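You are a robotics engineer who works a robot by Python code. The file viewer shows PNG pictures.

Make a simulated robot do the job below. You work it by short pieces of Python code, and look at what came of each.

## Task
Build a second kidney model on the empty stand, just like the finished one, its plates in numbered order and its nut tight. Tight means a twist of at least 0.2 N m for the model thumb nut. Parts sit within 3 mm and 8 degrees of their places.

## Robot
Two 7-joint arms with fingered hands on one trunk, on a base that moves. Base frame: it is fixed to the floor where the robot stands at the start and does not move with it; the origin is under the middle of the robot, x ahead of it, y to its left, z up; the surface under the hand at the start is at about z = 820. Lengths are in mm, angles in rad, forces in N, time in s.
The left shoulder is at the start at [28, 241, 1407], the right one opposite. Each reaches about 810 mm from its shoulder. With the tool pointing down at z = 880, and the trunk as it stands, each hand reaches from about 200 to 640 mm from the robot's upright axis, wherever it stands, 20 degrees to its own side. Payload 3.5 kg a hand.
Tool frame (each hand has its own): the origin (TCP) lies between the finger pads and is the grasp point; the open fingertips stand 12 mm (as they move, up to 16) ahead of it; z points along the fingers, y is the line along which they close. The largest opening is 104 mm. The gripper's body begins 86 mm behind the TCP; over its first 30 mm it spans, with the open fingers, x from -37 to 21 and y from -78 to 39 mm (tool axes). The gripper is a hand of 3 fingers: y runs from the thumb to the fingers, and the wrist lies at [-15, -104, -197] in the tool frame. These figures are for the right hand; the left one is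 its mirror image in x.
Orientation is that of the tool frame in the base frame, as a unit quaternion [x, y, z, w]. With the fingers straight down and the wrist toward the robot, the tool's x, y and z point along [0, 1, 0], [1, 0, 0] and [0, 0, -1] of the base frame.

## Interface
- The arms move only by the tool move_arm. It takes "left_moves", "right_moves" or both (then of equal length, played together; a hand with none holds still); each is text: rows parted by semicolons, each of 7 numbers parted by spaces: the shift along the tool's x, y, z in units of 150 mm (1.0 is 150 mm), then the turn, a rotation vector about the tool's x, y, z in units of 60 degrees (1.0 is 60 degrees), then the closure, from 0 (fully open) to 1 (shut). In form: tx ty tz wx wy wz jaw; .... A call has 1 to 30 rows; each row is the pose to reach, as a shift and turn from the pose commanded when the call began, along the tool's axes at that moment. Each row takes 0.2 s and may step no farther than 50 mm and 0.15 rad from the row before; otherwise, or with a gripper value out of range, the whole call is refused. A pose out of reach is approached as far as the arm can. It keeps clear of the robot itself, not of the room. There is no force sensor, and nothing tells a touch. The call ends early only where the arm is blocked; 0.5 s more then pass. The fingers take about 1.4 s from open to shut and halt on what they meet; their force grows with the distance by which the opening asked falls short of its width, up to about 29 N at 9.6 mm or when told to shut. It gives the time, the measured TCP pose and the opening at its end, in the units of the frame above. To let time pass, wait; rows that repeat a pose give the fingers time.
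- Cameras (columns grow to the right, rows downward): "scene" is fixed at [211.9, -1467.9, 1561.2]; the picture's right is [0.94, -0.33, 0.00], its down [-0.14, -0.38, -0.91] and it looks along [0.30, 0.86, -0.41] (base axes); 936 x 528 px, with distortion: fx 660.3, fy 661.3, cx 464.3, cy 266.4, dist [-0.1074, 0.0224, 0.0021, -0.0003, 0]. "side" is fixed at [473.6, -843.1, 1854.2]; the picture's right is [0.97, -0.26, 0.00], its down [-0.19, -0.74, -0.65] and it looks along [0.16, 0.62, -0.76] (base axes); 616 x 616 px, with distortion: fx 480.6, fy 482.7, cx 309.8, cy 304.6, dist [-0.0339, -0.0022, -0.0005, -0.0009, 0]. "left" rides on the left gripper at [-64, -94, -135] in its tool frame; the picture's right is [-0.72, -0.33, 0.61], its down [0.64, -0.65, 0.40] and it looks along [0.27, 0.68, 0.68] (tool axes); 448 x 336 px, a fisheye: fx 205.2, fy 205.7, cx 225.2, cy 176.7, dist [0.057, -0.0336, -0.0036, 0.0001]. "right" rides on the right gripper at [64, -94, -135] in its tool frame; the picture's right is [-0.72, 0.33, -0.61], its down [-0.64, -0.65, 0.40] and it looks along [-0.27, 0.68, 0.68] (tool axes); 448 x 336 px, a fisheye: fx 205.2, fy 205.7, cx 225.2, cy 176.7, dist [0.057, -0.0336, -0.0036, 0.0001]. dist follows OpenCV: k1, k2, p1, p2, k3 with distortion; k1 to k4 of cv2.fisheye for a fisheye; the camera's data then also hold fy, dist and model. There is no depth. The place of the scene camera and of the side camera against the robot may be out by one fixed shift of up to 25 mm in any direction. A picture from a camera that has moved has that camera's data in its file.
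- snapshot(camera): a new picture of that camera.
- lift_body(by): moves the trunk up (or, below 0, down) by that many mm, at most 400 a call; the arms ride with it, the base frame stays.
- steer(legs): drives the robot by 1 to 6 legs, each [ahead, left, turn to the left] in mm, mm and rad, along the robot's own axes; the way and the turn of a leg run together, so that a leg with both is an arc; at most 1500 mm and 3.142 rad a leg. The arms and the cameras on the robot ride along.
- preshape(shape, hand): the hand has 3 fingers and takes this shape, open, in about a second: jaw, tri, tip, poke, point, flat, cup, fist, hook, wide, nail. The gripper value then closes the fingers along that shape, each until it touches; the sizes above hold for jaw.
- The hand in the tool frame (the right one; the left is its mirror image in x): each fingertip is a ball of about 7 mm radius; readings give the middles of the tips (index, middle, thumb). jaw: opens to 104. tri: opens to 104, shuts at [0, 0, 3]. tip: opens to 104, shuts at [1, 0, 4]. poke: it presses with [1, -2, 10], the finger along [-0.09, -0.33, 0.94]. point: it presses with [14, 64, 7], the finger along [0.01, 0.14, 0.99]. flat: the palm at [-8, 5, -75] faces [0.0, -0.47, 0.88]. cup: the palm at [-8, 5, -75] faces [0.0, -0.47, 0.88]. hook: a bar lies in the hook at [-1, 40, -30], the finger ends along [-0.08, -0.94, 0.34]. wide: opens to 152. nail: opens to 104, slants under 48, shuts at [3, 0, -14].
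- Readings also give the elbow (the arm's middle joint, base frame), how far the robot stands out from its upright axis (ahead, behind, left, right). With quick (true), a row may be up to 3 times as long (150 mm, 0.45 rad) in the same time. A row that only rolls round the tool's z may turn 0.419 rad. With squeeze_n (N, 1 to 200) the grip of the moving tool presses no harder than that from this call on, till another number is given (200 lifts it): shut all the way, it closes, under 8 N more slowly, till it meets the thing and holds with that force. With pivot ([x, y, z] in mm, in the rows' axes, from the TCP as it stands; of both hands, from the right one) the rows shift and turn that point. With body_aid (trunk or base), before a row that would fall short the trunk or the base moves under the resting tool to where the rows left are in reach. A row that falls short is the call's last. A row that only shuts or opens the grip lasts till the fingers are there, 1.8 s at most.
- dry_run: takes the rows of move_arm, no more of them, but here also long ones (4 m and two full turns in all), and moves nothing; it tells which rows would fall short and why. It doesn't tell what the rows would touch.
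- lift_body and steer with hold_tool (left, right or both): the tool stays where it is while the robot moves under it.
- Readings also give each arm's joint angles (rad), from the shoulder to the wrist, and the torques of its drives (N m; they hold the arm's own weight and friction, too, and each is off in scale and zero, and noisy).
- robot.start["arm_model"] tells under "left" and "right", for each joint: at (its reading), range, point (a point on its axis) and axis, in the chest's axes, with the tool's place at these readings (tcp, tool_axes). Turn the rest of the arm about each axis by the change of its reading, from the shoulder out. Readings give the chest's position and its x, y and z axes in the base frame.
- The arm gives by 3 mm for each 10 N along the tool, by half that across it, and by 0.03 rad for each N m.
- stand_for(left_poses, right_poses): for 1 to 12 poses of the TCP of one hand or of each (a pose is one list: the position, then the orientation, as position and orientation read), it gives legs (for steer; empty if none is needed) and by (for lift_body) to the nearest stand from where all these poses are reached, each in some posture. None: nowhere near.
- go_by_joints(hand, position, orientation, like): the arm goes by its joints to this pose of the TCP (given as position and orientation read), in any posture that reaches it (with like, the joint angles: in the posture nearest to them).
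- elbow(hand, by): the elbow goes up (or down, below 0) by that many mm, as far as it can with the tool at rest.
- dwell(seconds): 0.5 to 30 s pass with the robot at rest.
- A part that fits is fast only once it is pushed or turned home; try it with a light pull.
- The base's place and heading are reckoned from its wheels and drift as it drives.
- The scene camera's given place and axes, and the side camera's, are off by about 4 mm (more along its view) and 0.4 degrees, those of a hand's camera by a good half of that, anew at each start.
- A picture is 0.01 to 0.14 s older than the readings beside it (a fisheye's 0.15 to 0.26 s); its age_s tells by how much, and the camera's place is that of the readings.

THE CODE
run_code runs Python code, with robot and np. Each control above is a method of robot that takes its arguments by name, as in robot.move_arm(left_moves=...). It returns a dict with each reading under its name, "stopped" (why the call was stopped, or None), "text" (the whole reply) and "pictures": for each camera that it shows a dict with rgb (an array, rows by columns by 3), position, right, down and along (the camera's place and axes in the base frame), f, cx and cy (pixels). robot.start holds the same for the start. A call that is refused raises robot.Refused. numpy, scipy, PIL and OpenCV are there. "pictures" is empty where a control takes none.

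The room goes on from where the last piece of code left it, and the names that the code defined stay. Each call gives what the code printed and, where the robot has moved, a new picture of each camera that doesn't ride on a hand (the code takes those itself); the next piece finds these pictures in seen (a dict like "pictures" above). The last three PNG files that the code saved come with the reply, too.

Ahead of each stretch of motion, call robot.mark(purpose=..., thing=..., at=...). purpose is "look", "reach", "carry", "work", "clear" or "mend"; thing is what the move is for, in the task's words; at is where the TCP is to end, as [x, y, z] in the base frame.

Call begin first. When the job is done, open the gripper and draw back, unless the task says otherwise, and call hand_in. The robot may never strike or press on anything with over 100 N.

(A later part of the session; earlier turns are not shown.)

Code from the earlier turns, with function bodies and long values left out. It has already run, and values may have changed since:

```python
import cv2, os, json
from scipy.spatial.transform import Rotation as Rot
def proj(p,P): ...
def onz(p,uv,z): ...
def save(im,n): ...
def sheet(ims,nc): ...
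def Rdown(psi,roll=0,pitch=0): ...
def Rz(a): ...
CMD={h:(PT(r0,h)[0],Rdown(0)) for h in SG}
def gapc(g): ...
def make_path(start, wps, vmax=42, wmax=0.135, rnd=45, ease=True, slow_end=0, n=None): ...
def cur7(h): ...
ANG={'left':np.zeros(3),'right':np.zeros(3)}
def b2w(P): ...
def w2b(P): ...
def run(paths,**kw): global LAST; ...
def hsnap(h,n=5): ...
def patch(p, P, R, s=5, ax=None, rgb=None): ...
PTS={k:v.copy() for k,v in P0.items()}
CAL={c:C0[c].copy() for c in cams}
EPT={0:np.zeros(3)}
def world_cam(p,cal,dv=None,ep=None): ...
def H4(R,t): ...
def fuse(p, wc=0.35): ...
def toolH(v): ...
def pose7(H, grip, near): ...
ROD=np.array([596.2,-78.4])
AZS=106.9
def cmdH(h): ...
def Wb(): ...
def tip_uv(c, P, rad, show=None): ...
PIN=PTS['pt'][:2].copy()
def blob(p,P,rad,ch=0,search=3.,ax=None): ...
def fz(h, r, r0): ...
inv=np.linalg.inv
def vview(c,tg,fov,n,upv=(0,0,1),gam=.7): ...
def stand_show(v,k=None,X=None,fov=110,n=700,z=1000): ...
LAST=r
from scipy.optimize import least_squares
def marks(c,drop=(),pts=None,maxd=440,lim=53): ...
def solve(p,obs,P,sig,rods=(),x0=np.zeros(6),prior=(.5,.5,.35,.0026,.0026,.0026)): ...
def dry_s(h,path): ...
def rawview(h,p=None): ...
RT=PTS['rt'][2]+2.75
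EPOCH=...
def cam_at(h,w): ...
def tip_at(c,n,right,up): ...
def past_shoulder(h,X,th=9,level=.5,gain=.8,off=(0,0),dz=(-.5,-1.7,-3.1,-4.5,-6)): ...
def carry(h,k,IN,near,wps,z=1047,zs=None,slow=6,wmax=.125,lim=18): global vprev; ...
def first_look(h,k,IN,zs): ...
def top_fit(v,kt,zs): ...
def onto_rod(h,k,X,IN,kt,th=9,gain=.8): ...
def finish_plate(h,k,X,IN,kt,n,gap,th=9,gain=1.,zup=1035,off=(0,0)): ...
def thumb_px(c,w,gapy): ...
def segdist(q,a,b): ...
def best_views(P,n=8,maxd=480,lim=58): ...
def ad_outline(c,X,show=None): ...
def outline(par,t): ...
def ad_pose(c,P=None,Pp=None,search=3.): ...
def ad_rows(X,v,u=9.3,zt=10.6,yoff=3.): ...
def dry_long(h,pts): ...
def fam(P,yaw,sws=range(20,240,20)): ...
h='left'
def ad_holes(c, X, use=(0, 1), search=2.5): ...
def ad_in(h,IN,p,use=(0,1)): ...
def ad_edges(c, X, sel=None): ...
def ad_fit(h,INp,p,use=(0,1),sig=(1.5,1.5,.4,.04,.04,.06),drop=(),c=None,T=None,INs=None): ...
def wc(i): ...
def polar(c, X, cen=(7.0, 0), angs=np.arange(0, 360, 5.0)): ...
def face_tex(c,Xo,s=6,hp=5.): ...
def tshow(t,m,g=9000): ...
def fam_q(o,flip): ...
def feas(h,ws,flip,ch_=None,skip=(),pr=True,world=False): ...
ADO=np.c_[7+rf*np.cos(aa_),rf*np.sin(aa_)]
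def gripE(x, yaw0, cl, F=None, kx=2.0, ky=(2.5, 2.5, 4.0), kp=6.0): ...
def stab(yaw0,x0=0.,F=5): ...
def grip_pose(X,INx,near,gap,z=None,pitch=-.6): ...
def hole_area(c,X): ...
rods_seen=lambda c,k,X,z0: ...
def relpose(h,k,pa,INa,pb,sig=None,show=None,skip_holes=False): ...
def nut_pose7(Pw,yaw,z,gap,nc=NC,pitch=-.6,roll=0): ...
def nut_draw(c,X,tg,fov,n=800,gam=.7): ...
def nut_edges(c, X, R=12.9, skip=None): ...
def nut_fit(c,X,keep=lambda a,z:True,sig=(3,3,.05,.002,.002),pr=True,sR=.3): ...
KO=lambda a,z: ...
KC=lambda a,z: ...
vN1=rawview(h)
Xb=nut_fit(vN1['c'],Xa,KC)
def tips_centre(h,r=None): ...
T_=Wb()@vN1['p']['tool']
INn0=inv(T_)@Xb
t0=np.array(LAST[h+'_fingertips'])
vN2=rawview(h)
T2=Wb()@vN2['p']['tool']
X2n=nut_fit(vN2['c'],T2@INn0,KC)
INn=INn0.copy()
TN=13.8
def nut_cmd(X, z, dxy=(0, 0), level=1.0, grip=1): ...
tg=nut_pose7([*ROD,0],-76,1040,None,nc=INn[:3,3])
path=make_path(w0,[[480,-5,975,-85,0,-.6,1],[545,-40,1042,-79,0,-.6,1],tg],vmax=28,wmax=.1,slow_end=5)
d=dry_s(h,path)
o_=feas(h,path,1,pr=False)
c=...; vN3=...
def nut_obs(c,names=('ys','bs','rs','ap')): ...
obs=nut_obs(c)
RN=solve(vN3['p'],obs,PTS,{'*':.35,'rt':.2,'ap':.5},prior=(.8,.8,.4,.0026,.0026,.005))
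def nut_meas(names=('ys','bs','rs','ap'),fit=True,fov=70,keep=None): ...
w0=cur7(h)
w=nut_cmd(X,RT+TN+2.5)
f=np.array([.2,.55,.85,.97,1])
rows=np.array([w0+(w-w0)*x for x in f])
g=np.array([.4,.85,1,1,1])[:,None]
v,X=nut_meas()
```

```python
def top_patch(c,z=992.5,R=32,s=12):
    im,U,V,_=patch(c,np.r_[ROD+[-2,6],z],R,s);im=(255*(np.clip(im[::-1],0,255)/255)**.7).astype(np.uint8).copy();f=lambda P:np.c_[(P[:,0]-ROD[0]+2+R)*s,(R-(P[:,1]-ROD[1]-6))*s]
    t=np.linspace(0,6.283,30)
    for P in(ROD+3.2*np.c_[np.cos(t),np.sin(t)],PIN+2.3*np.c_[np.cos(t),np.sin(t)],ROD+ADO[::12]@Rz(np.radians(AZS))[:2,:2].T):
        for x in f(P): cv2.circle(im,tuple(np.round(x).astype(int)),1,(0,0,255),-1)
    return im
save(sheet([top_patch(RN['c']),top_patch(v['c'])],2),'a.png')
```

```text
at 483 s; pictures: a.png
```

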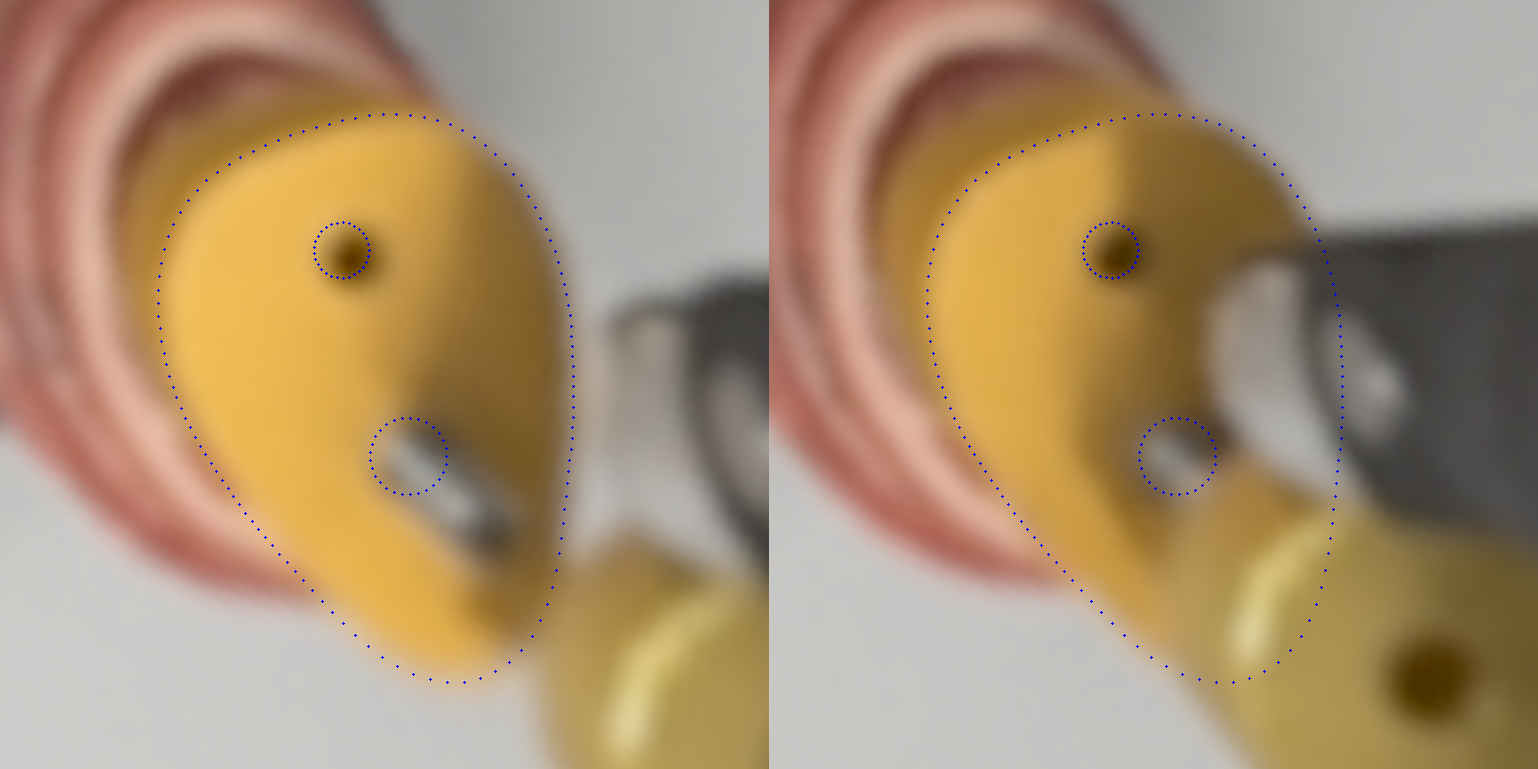

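```python
def tq(h,n=8):
    return np.mean([robot.snapshot(camera=h)[h+'_joint torques'] for i in range(n)],0)
try: print([robot.snapshot(camera=h).get(h+'_joint torques') for i in range(3)])
except Exception as e: print(e)
r0=LAST;w=nut_cmd(X,RT+TN,dxy=np.array([.09,-.03]));r=run({h:np.array([w+np.r_[0,0,d,0,0,0,0] for d in(2.2,.8,-.6,-1.8,-2.7)])});print('force',fz(h,r,r0));v,X=nut_meas()
Xf=nut_fit(v['c'],X,lambda a,z:a>85 or a<-150);print((inv(toolH(v))@Xf)[:3,3])
```

```text
[None, None, None]
t484.5 left pos [ 590.7  -69.9 1016.7] err [-1.1 -1.1  0.1] rot err [ 0.06 -0.35 -0.1 ] gap 18.4 swivel 87 q [0.21, 1.24, -0.55, 1.85, -1.71, 0.72, 2.69] tips [[-6.0, 17.3, 4.3], [11.1, 13.2, 3.4], [-0.8, -20.3, 3.2]]
force [ 0.4 -1.6  0.3]
dv [ 0.31 -0.86  0.55] [ 0.17  0.04 -0.02] {} n 4 0
bore - rod [-0.05 -0.17 -2.92] tilt [-0.1 -0. ] tool-cmd [-0.4 -1.3  0.5] tips (array([-1.4, -1.2]), np.float64(19.1))
nut [ 597.7   -79.4  1018.56] R 12.85 tilt [ 0. -0.] rms 0.13 14
[-1.476 -0.326 -1.459]
at 485 s; pictures: scene, side, a.png
```

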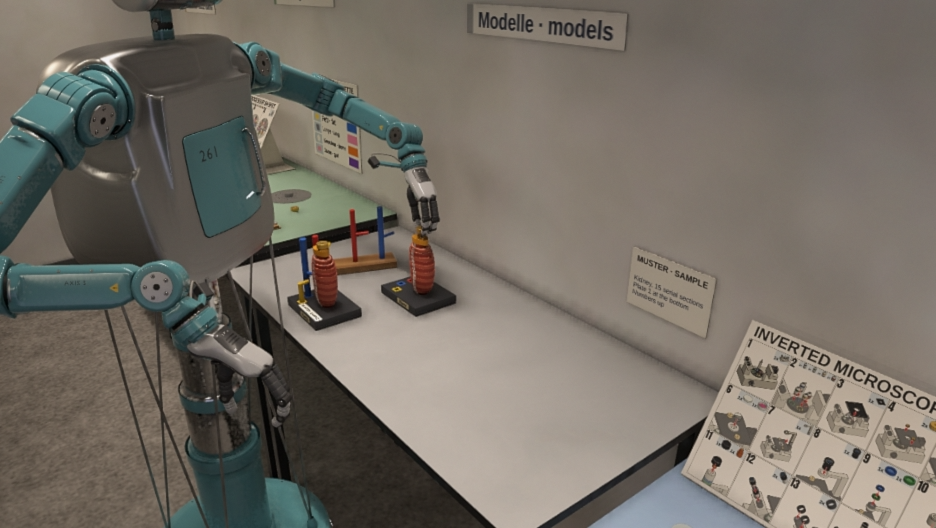

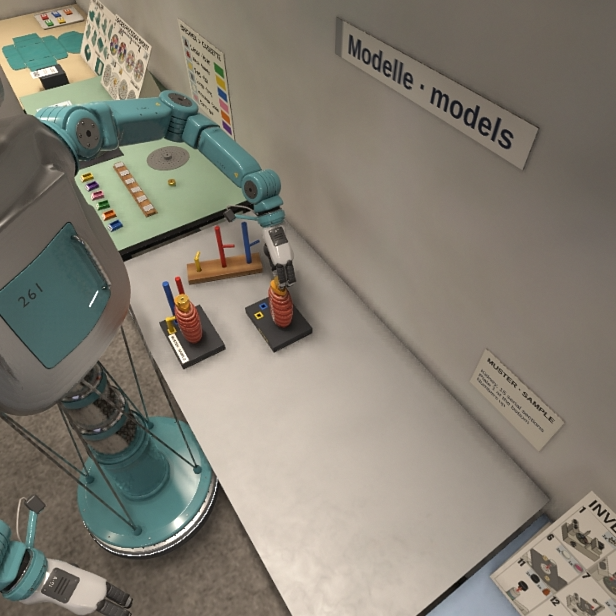

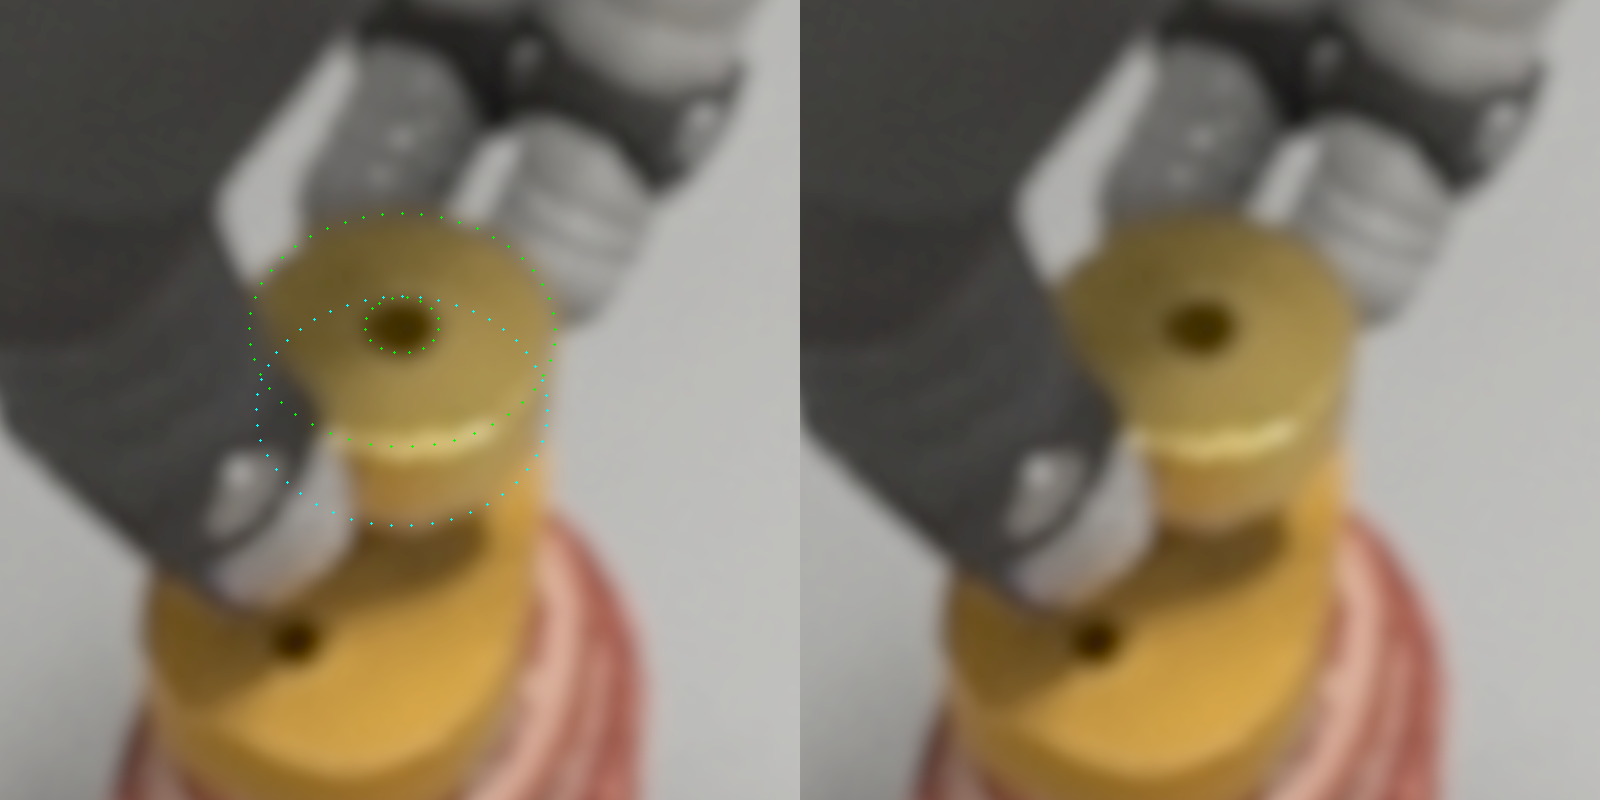

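```python
r0=LAST;w=cur7(h);r=run({h:np.array([w-np.r_[0,0,d,0,0,0,0] for d in(.8,1.7,2.5)])});print('force',fz(h,r,r0));v,X=nut_meas(('ys','bs','rs'))
Xf=nut_fit(v['c'],X,lambda a,z:a>95 or a<-150);print((inv(toolH(v))@Xf)[:3,3]);q,_=blob(v['c'],X[:3,3],3.1,search=2.);print((inv(toolH(v))@np.r_[onz(v['c'],q,X[2,3]),1])[:3])
```

```text
t485.3 left pos [ 592.   -69.8 1013.9] err [ 0.2 -1.  -0.2] rot err [ 0.18 -0.34 -0.1 ] gap 18.3 swivel 87 q [0.21, 1.24, -0.55, 1.84, -1.71, 0.72, 2.69] tips [[-6.0, 17.3, 4.3], [11.1, 13.2, 3.4], [-0.8, -20.3, 3.2]]
force [-0.6  0.9  0.3]
dv [ 0.09 -0.03  0.08] [ 0.01 -0.02  0.03] {} n 3 0
bore - rod [ 0.47  0.53 -6.18] tilt [-0.1  0.1] tool-cmd [ 0.2 -0.5 -0.3] tips (array([-1.4, -1.2]), np.float64(19.1))
nut [ 598.13  -78.7  1015.3 ] R 12.97 tilt [ 0. -0.] rms 0.10 11
[-1.573 -0.321 -1.459]
[-2.002 -0.808 -1.464]
at 485 s; pictures: scene, side, a.png
```

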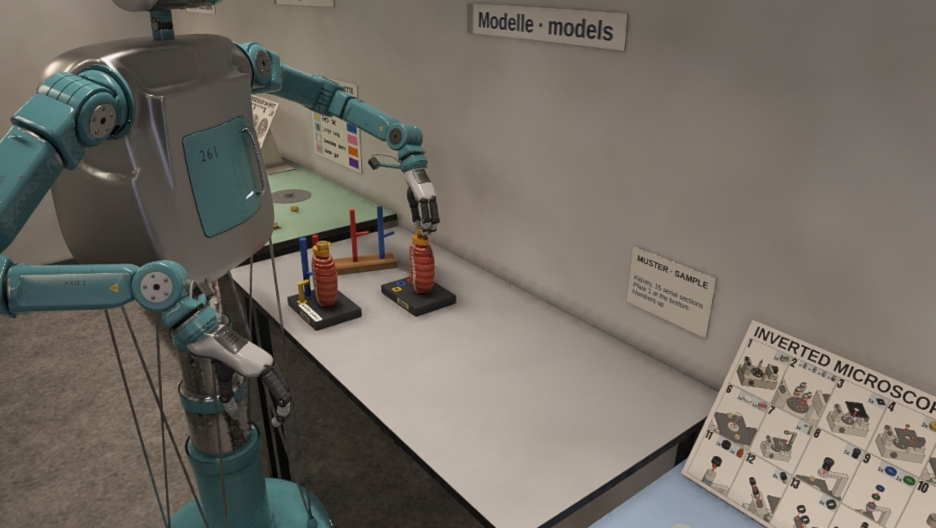

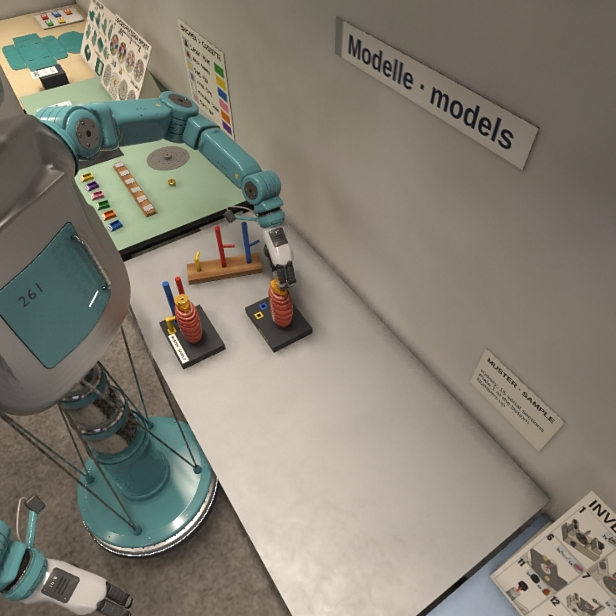

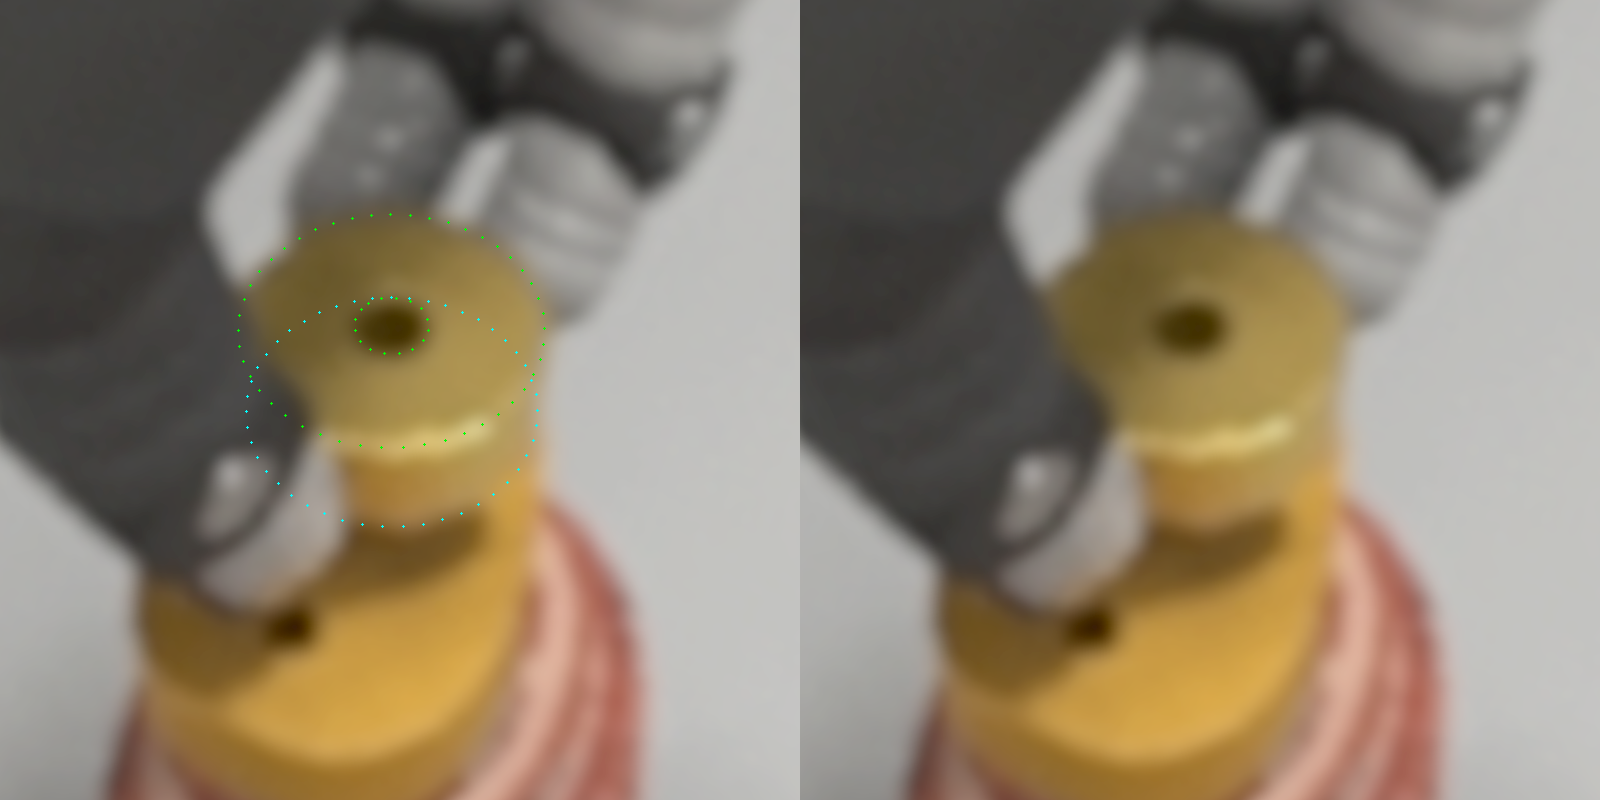

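```python
r0=LAST;w=cur7(h);r=run({h:np.array([w-np.r_[0,0,d,0,0,0,0] for d in(1,2.1,3.)])});print('force',fz(h,r,r0));v,X=nut_meas(('ys','bs','rs'))
Xf=nut_fit(v['c'],X,lambda a,z:a>95 or a<-150);print((inv(toolH(v))@Xf)[:3,3]);q,_=blob(v['c'],X[:3,3],3.1,search=2.);print((inv(toolH(v))@np.r_[onz(v['c'],q,X[2,3]),1])[:3])
```

```text
t486.2 left pos [ 592.4  -68.5 1011.6] err [0.6 0.3 0.5] rot err [ 0.18 -0.34 -0.1 ] gap 18.0 swivel 87 q [0.21, 1.23, -0.55, 1.84, -1.72, 0.72, 2.68] tips [[-6.0, 17.3, 4.3], [11.1, 13.2, 3.4], [0.5, -19.1, 3.6]]
force [ 1.5 -1.7 -1.9]
dv [ 0.1  -0.27  0.04] [-0.05 -0.02  0.05] {} n 3 0
bore - rod [ 0.32  0.68 -8.52] tilt [-0.1  0.1] tool-cmd [ 0.  -0.4  0.4] tips (array([-1.3, -0.6]), np.float64(18.5))
nut [ 597.87  -78.45 1012.96] R 12.99 tilt [ 0. -0.] rms 0.11 11
[-1.651 -0.429 -1.46 ]
[-2.025 -0.883 -1.466]
at 486 s; pictures: scene, side, a.png
```

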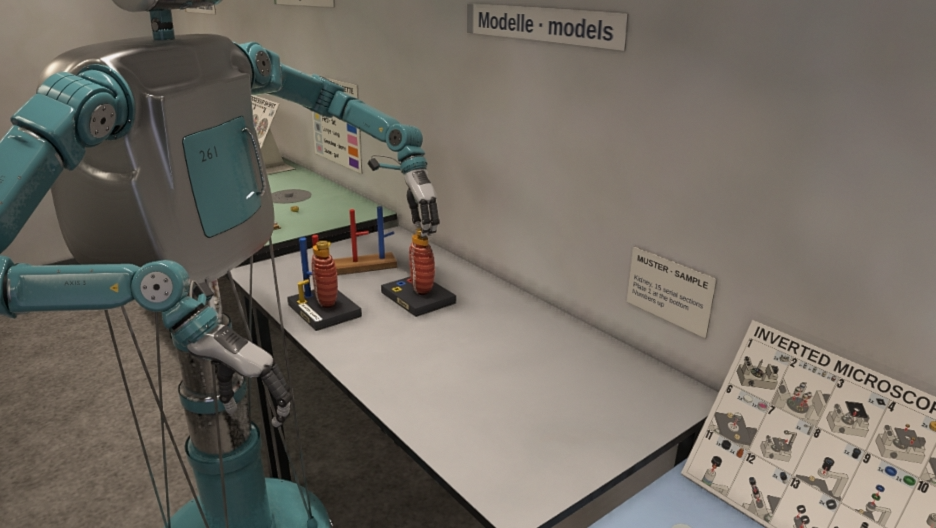

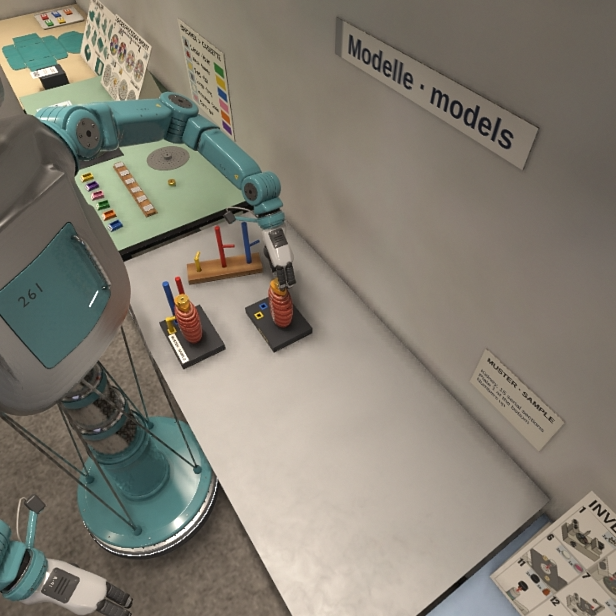

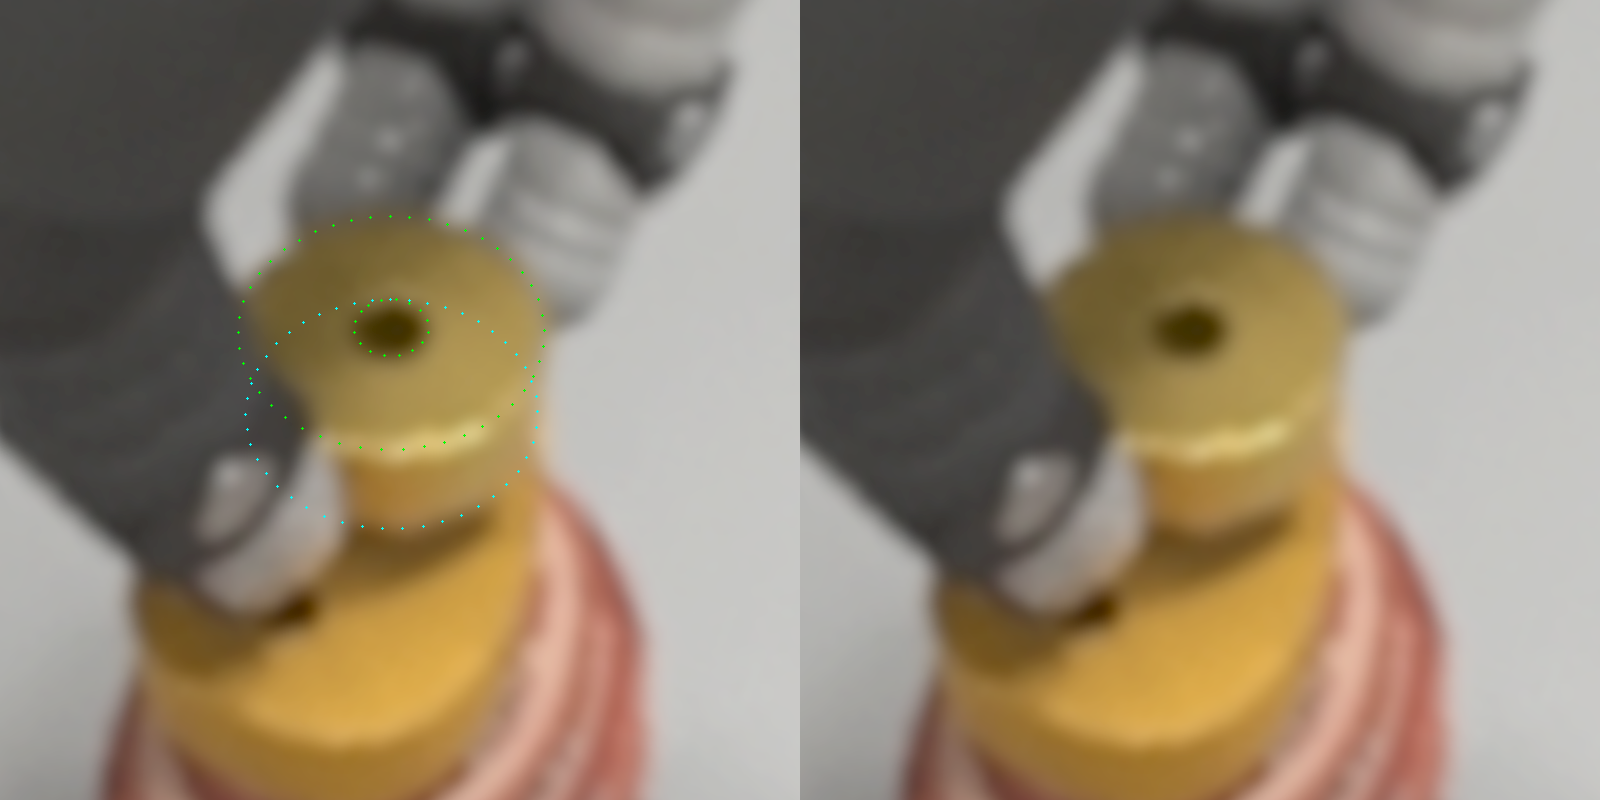

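```python
r0=LAST;w=cur7(h);r=run({h:np.array([w-np.r_[0,0,d,0,0,0,0] for d in(1,2.1,3.)])});print('force',fz(h,r,r0));v,X=nut_meas(('ys','bs','rs'))
Xf=nut_fit(v['c'],X,lambda a,z:a>115 or a<-150);print((inv(toolH(v))@Xf)[:3,3]);q,_=blob(v['c'],X[:3,3],3.1,search=2.);print((inv(toolH(v))@np.r_[onz(v['c'],q,X[2,3]),1])[:3])
```

```text
t487.3 left pos [ 591.3  -69.  1008. ] err [-0.5 -0.2 -0.1] rot err [ 0.05 -0.24 -0.22] gap 18.6 swivel 87 q [0.21, 1.23, -0.55, 1.83, -1.72, 0.71, 2.68] tips [[-6.0, 17.3, 4.3], [11.1, 13.2, 3.4], [0.5, -19.1, 3.6]]
force [-0.5 -2.1  1. ]
dv [ 0.29 -0.49  0.04] [-0.09 -0.06  0.  ] {} n 3 0
bore - rod [ -0.12   0.7  -11.28] tilt [-0.1  0.2] tool-cmd [-0.4 -0.3  0.6] tips (array([-1.3, -0.6]), np.float64(18.5))
nut [ 598.    -79.31 1010.2 ] R 12.93 tilt [ 0. -0.] rms 0.09 9
[-1.303  0.575 -1.45 ]
[-1.672  0.163 -1.451]
at 487 s; pictures: scene, side, a.png
```

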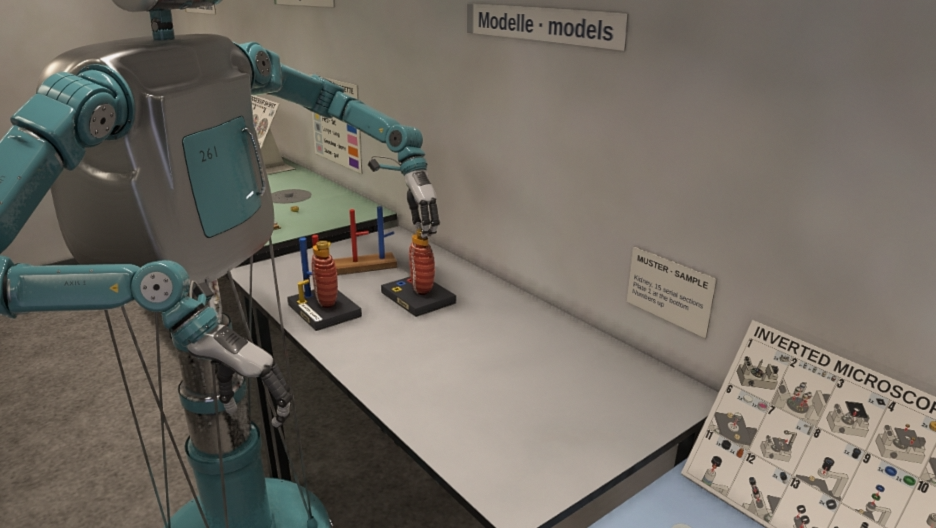

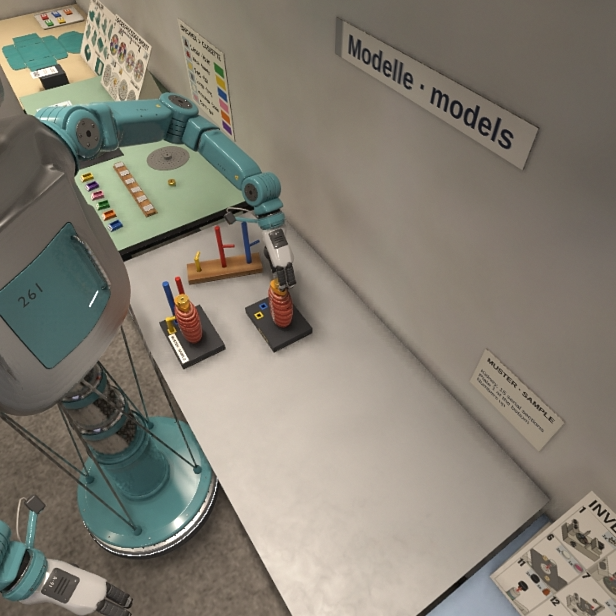

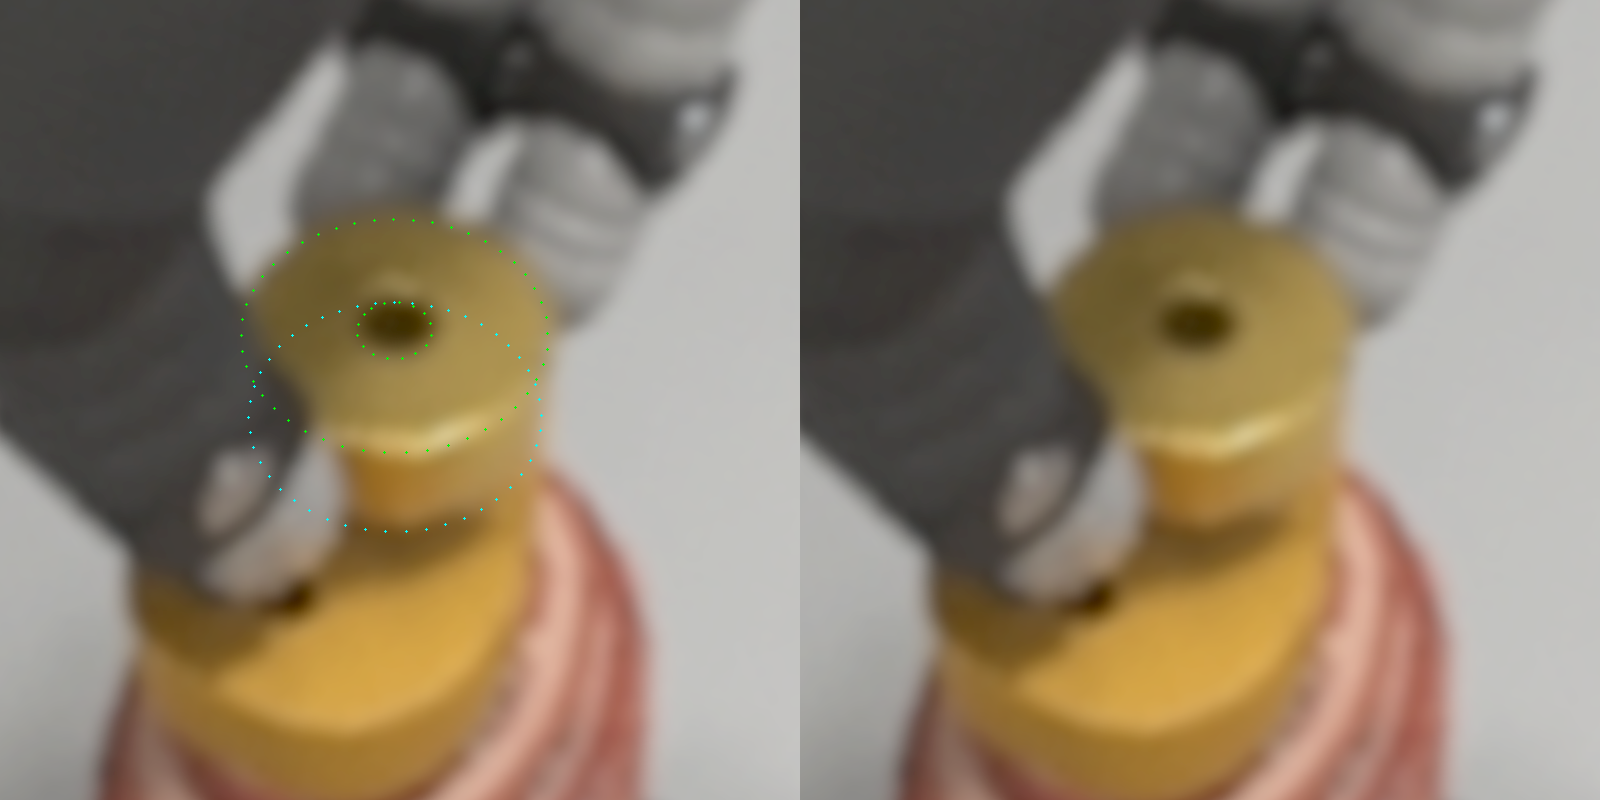

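```python
def turn_rows(y0,y1,C0,C1,nc0,nc1,z0,z1,rp,grip,wmax=.142,g1=None):
    L=abs(np.radians(y1-y0))/wmax;prof=lambda N:np.minimum(np.r_[.4,.75,np.ones(N-2)],np.r_[np.ones(N-2),.65,.3]);N=4
    while prof(N).sum()<L: N+=1
    f=np.cumsum(prof(N))/prof(N).sum();out=[]
    for x in f:
        yw=y0+(y1-y0)*x;g=min(1,x*2.5);nc=np.array(nc0)+(np.array(nc1)-nc0)*g;C=np.array(C0)+(np.array(C1)-C0)*g;out.append([*(C-(Rdown(yw,*rp)@[nc[0],nc[1],0])[:2]),z0+(z1-z0)*x,yw,*rp,grip])
    return np.array(out)
w0=cur7(h);nc=INn[:2,3];C0=w0[:2]+(Rdown(*w0[3:6])@[*nc,0])[:2];CR=w2b(np.r_[ROD,1000.])[:2];print(w0,C0,CR)
C1=CR+[.15,.1];rows=turn_rows(w0[3],-295,C0,C1,nc,nc,w0[2],w0[2]-.6,w0[4:6],1);d=dry_s(h,rows);print(len(rows),d)
if d.startswith('every') and len(rows)<=30:
    robot.mark(purpose='work',thing='thumb nut',at=[float(x) for x in rows[-1,:3]])
    r0=LAST;r=run({h:rows});print(LAST[h+'_joint torques'],tips_centre(h));v=rawview(h);T=Wb()@v['p']['tool'];X=T@INn
    q,_=blob(v['c'],X[:3,3],3.1,search=2.5);print('hole in hand',(inv(T)@np.r_[onz(v['c'],q,X[2,3]),1])[:3],'model',X[:3,3]-[*ROD,0])
    save(sheet([nut_draw(v['c'],X,np.r_[ROD,X[2,3]-10],70),vview(v['c'],np.r_[ROD,X[2,3]-10],70,800)],2),'a.png');save(cv2.resize(v['p']['rgb'],None,fx=3,fy=3,interpolation=cv2.INTER_CUBIC),'b.png')
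```

```text
[ 591.83   -68.777 1008.096  -76.001   -0.227   -0.8      1.   ] [589.975 -68.776] [589.695 -69.843]
29 every row is in reach
t493.4 left pos [ 587.8  -68.2 1007. ] err [-0.6  0.4 -0.5] rot err [ 0.06 -0.08 -0.18] gap 17.5 swivel 103 q [1.38, 0.81, -1.91, 1.8, -2.08, 1.75, -0.32] tips [[-6.0, 17.3, 4.3], [11.1, 13.2, 3.4], [0.5, -19.1, 3.6]]
[7.84, 1.35, 4.04, 2.35, -0.28, 0.3, -0.1] (array([-1.3, -0.6]), np.float64(18.5))
hole in hand [-1.38   0.736 -1.444] model [  -0.141   -0.227 1008.968]
at 493 s; pictures: scene, side, a.png, b.png
```

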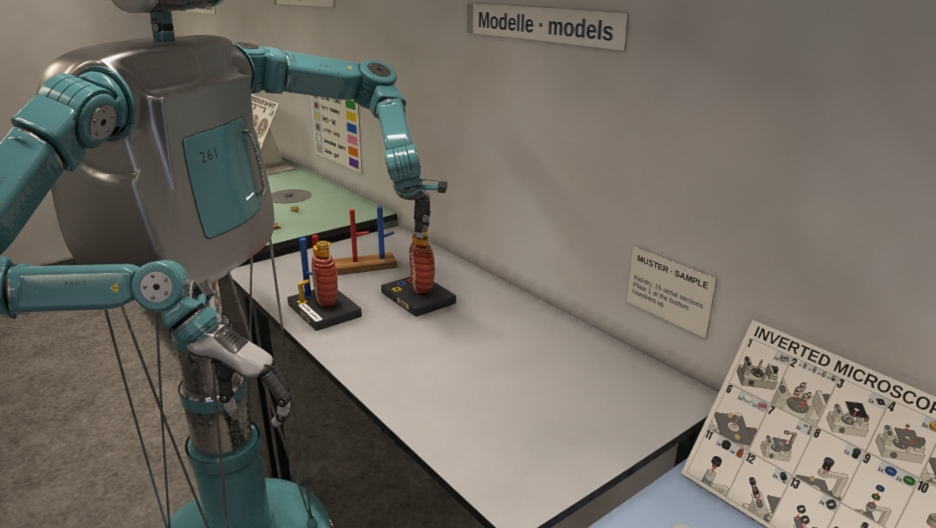

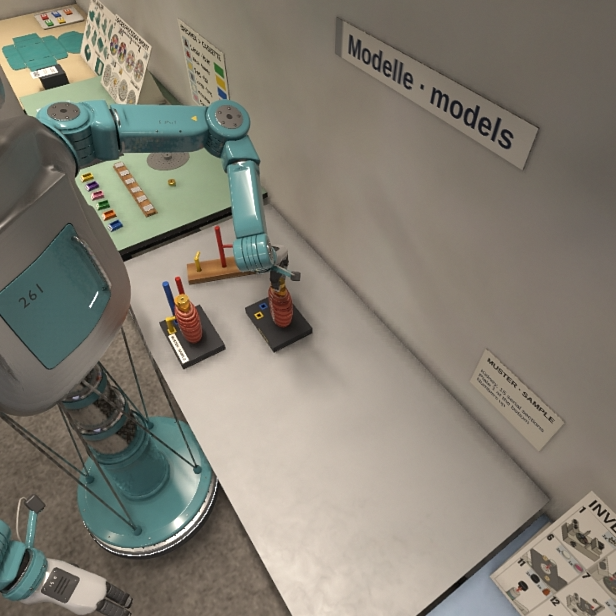

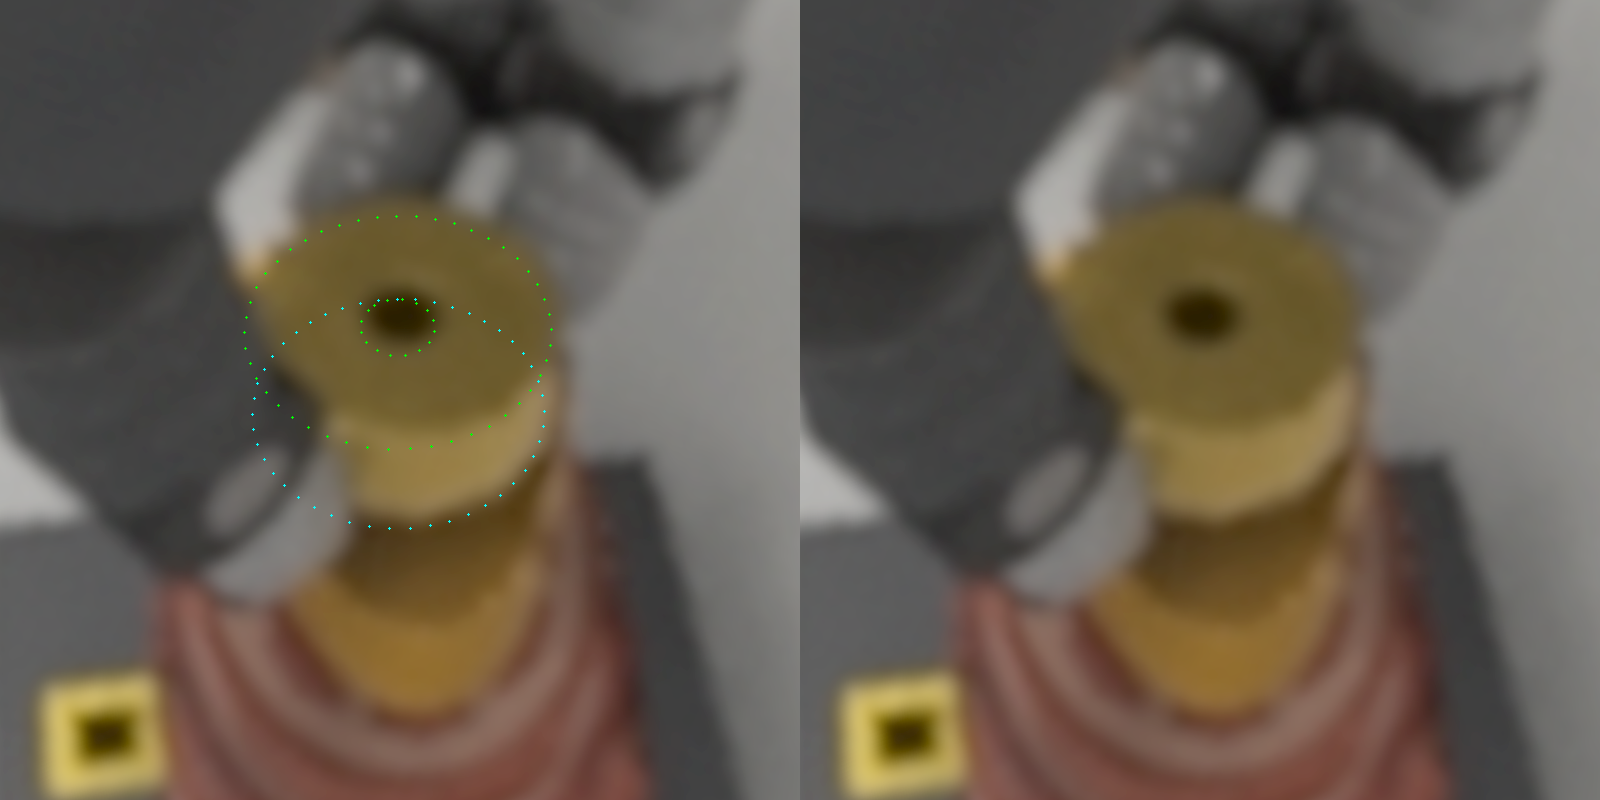

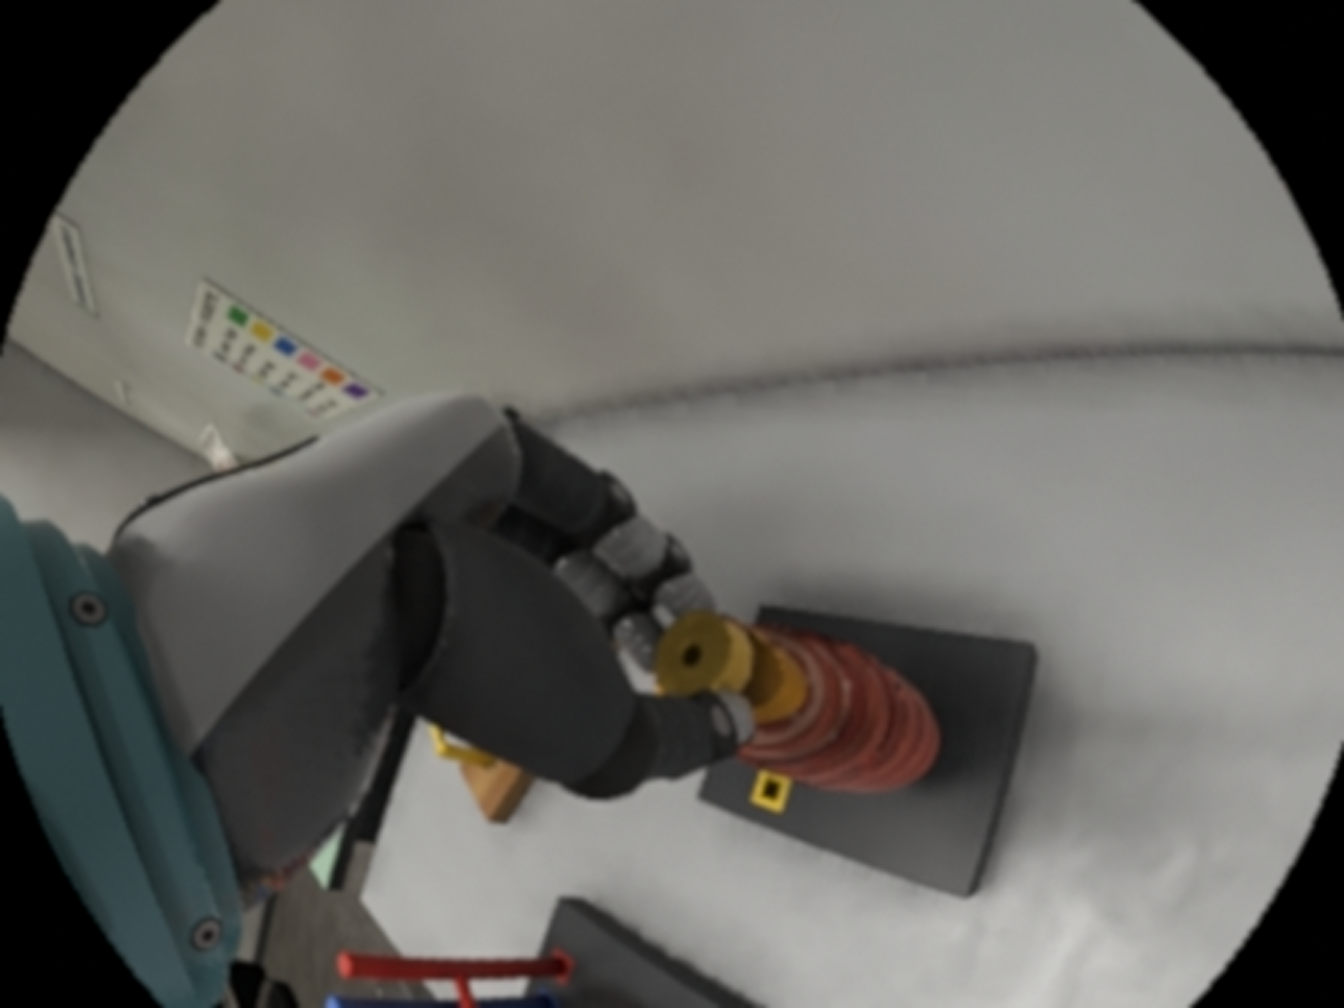

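```python
print('yellow socket',onz(v['c'],blob(v['c'],PTS['ys'],4.,search=3.)[0],844.5)-PTS['ys']);vS1=v
CT=CR+[.15,.1]
def roll_rows(y0,y1,P,z,grip,wmax,ein,eout):
    L=abs(np.radians(y1-y0));N=len(ein)+len(eout)
    prof=lambda N:np.r_[ein,np.full(N-len(ein)-len(eout),wmax),eout]
    while prof(N).sum()<L: N+=1
    return np.array([[*P,z,y0+(y1-y0)*x,0,0,grip] for x in np.cumsum(prof(N))/prof(N).sum()])
def back_rows(ztop,y1=-76,gap=38,up=3.):
    w0=cur7(h);a=w0.copy();a[6]=gapc(gap);b=np.array([*CT,ztop+up,w0[3]+2,0,0,gapc(gap)]);rr=roll_rows(b[3],y1,CT,ztop+up,gapc(gap),.36,[.13,.26],[.26,.14,.06,.015]);rr[-3:,2]-=np.array([.4,.85,1])*(up+1.2)
    return np.vstack([a,b,rr])
rows=back_rows(1010.6);d=dry_s(h,rows);print(len(rows),d)
if d.startswith('every'):
    r=run({h:rows});p=fuse(hsnap(h));c=world_cam(p,CAL[h],None,EPT[EPOCH]);v=solve(p,nut_obs(c),RN['P'],{'*':.22,'ap':.2},prior=(.6,.6,.45,.0026,.0026,.0035));c=v['c']
    def nut_height(c,z0=1010.):
        q,_=blob(c,np.r_[ROD,z0],3.1,search=2.5);o=least_squares(lambda x:proj(c,np.r_[ROD,x[0]])-q,[z0],diff_step=1e-4);print('nut top by its hole %.2f'%o.x[0],o.fun.round(2));return o.x[0]
    zt_n=nut_height(c);X=H4(np.eye(3),[*ROD,zt_n]);print('in hand',(inv(toolH(v))@X)[:3,3])
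    save(sheet([nut_draw(c,X,np.r_[ROD,1000],70),vview(c,np.r_[ROD,1000],70,800)],2),'a.png')
```

```text
yellow socket [ 0.755  1.198 -0.044]
17 every row is in reach
t498.1 left pos [ 589.3  -71.  1010.3] err [-0.5 -1.3  0.9] rot err [ 0.    0.   -0.22] gap 34.6 swivel 106 q [1.09, 1.36, -1.61, 1.85, -1.58, 0.46, 2.75] tips [[-5.9, 26.7, 5.2], [11.3, 26.2, 3.6], [0.2, -26.7, 2.8]]
dv [0.92 0.54 0.21] [-0.11  0.16 -0.02] {'ap': [0.2, -1.5]} n 4 0
nut top by its hole 1010.86 [ 0.47 -1.09]
in hand [-0.83  -0.159 -1.013]
at 498 s; pictures: scene, side, a.png
```

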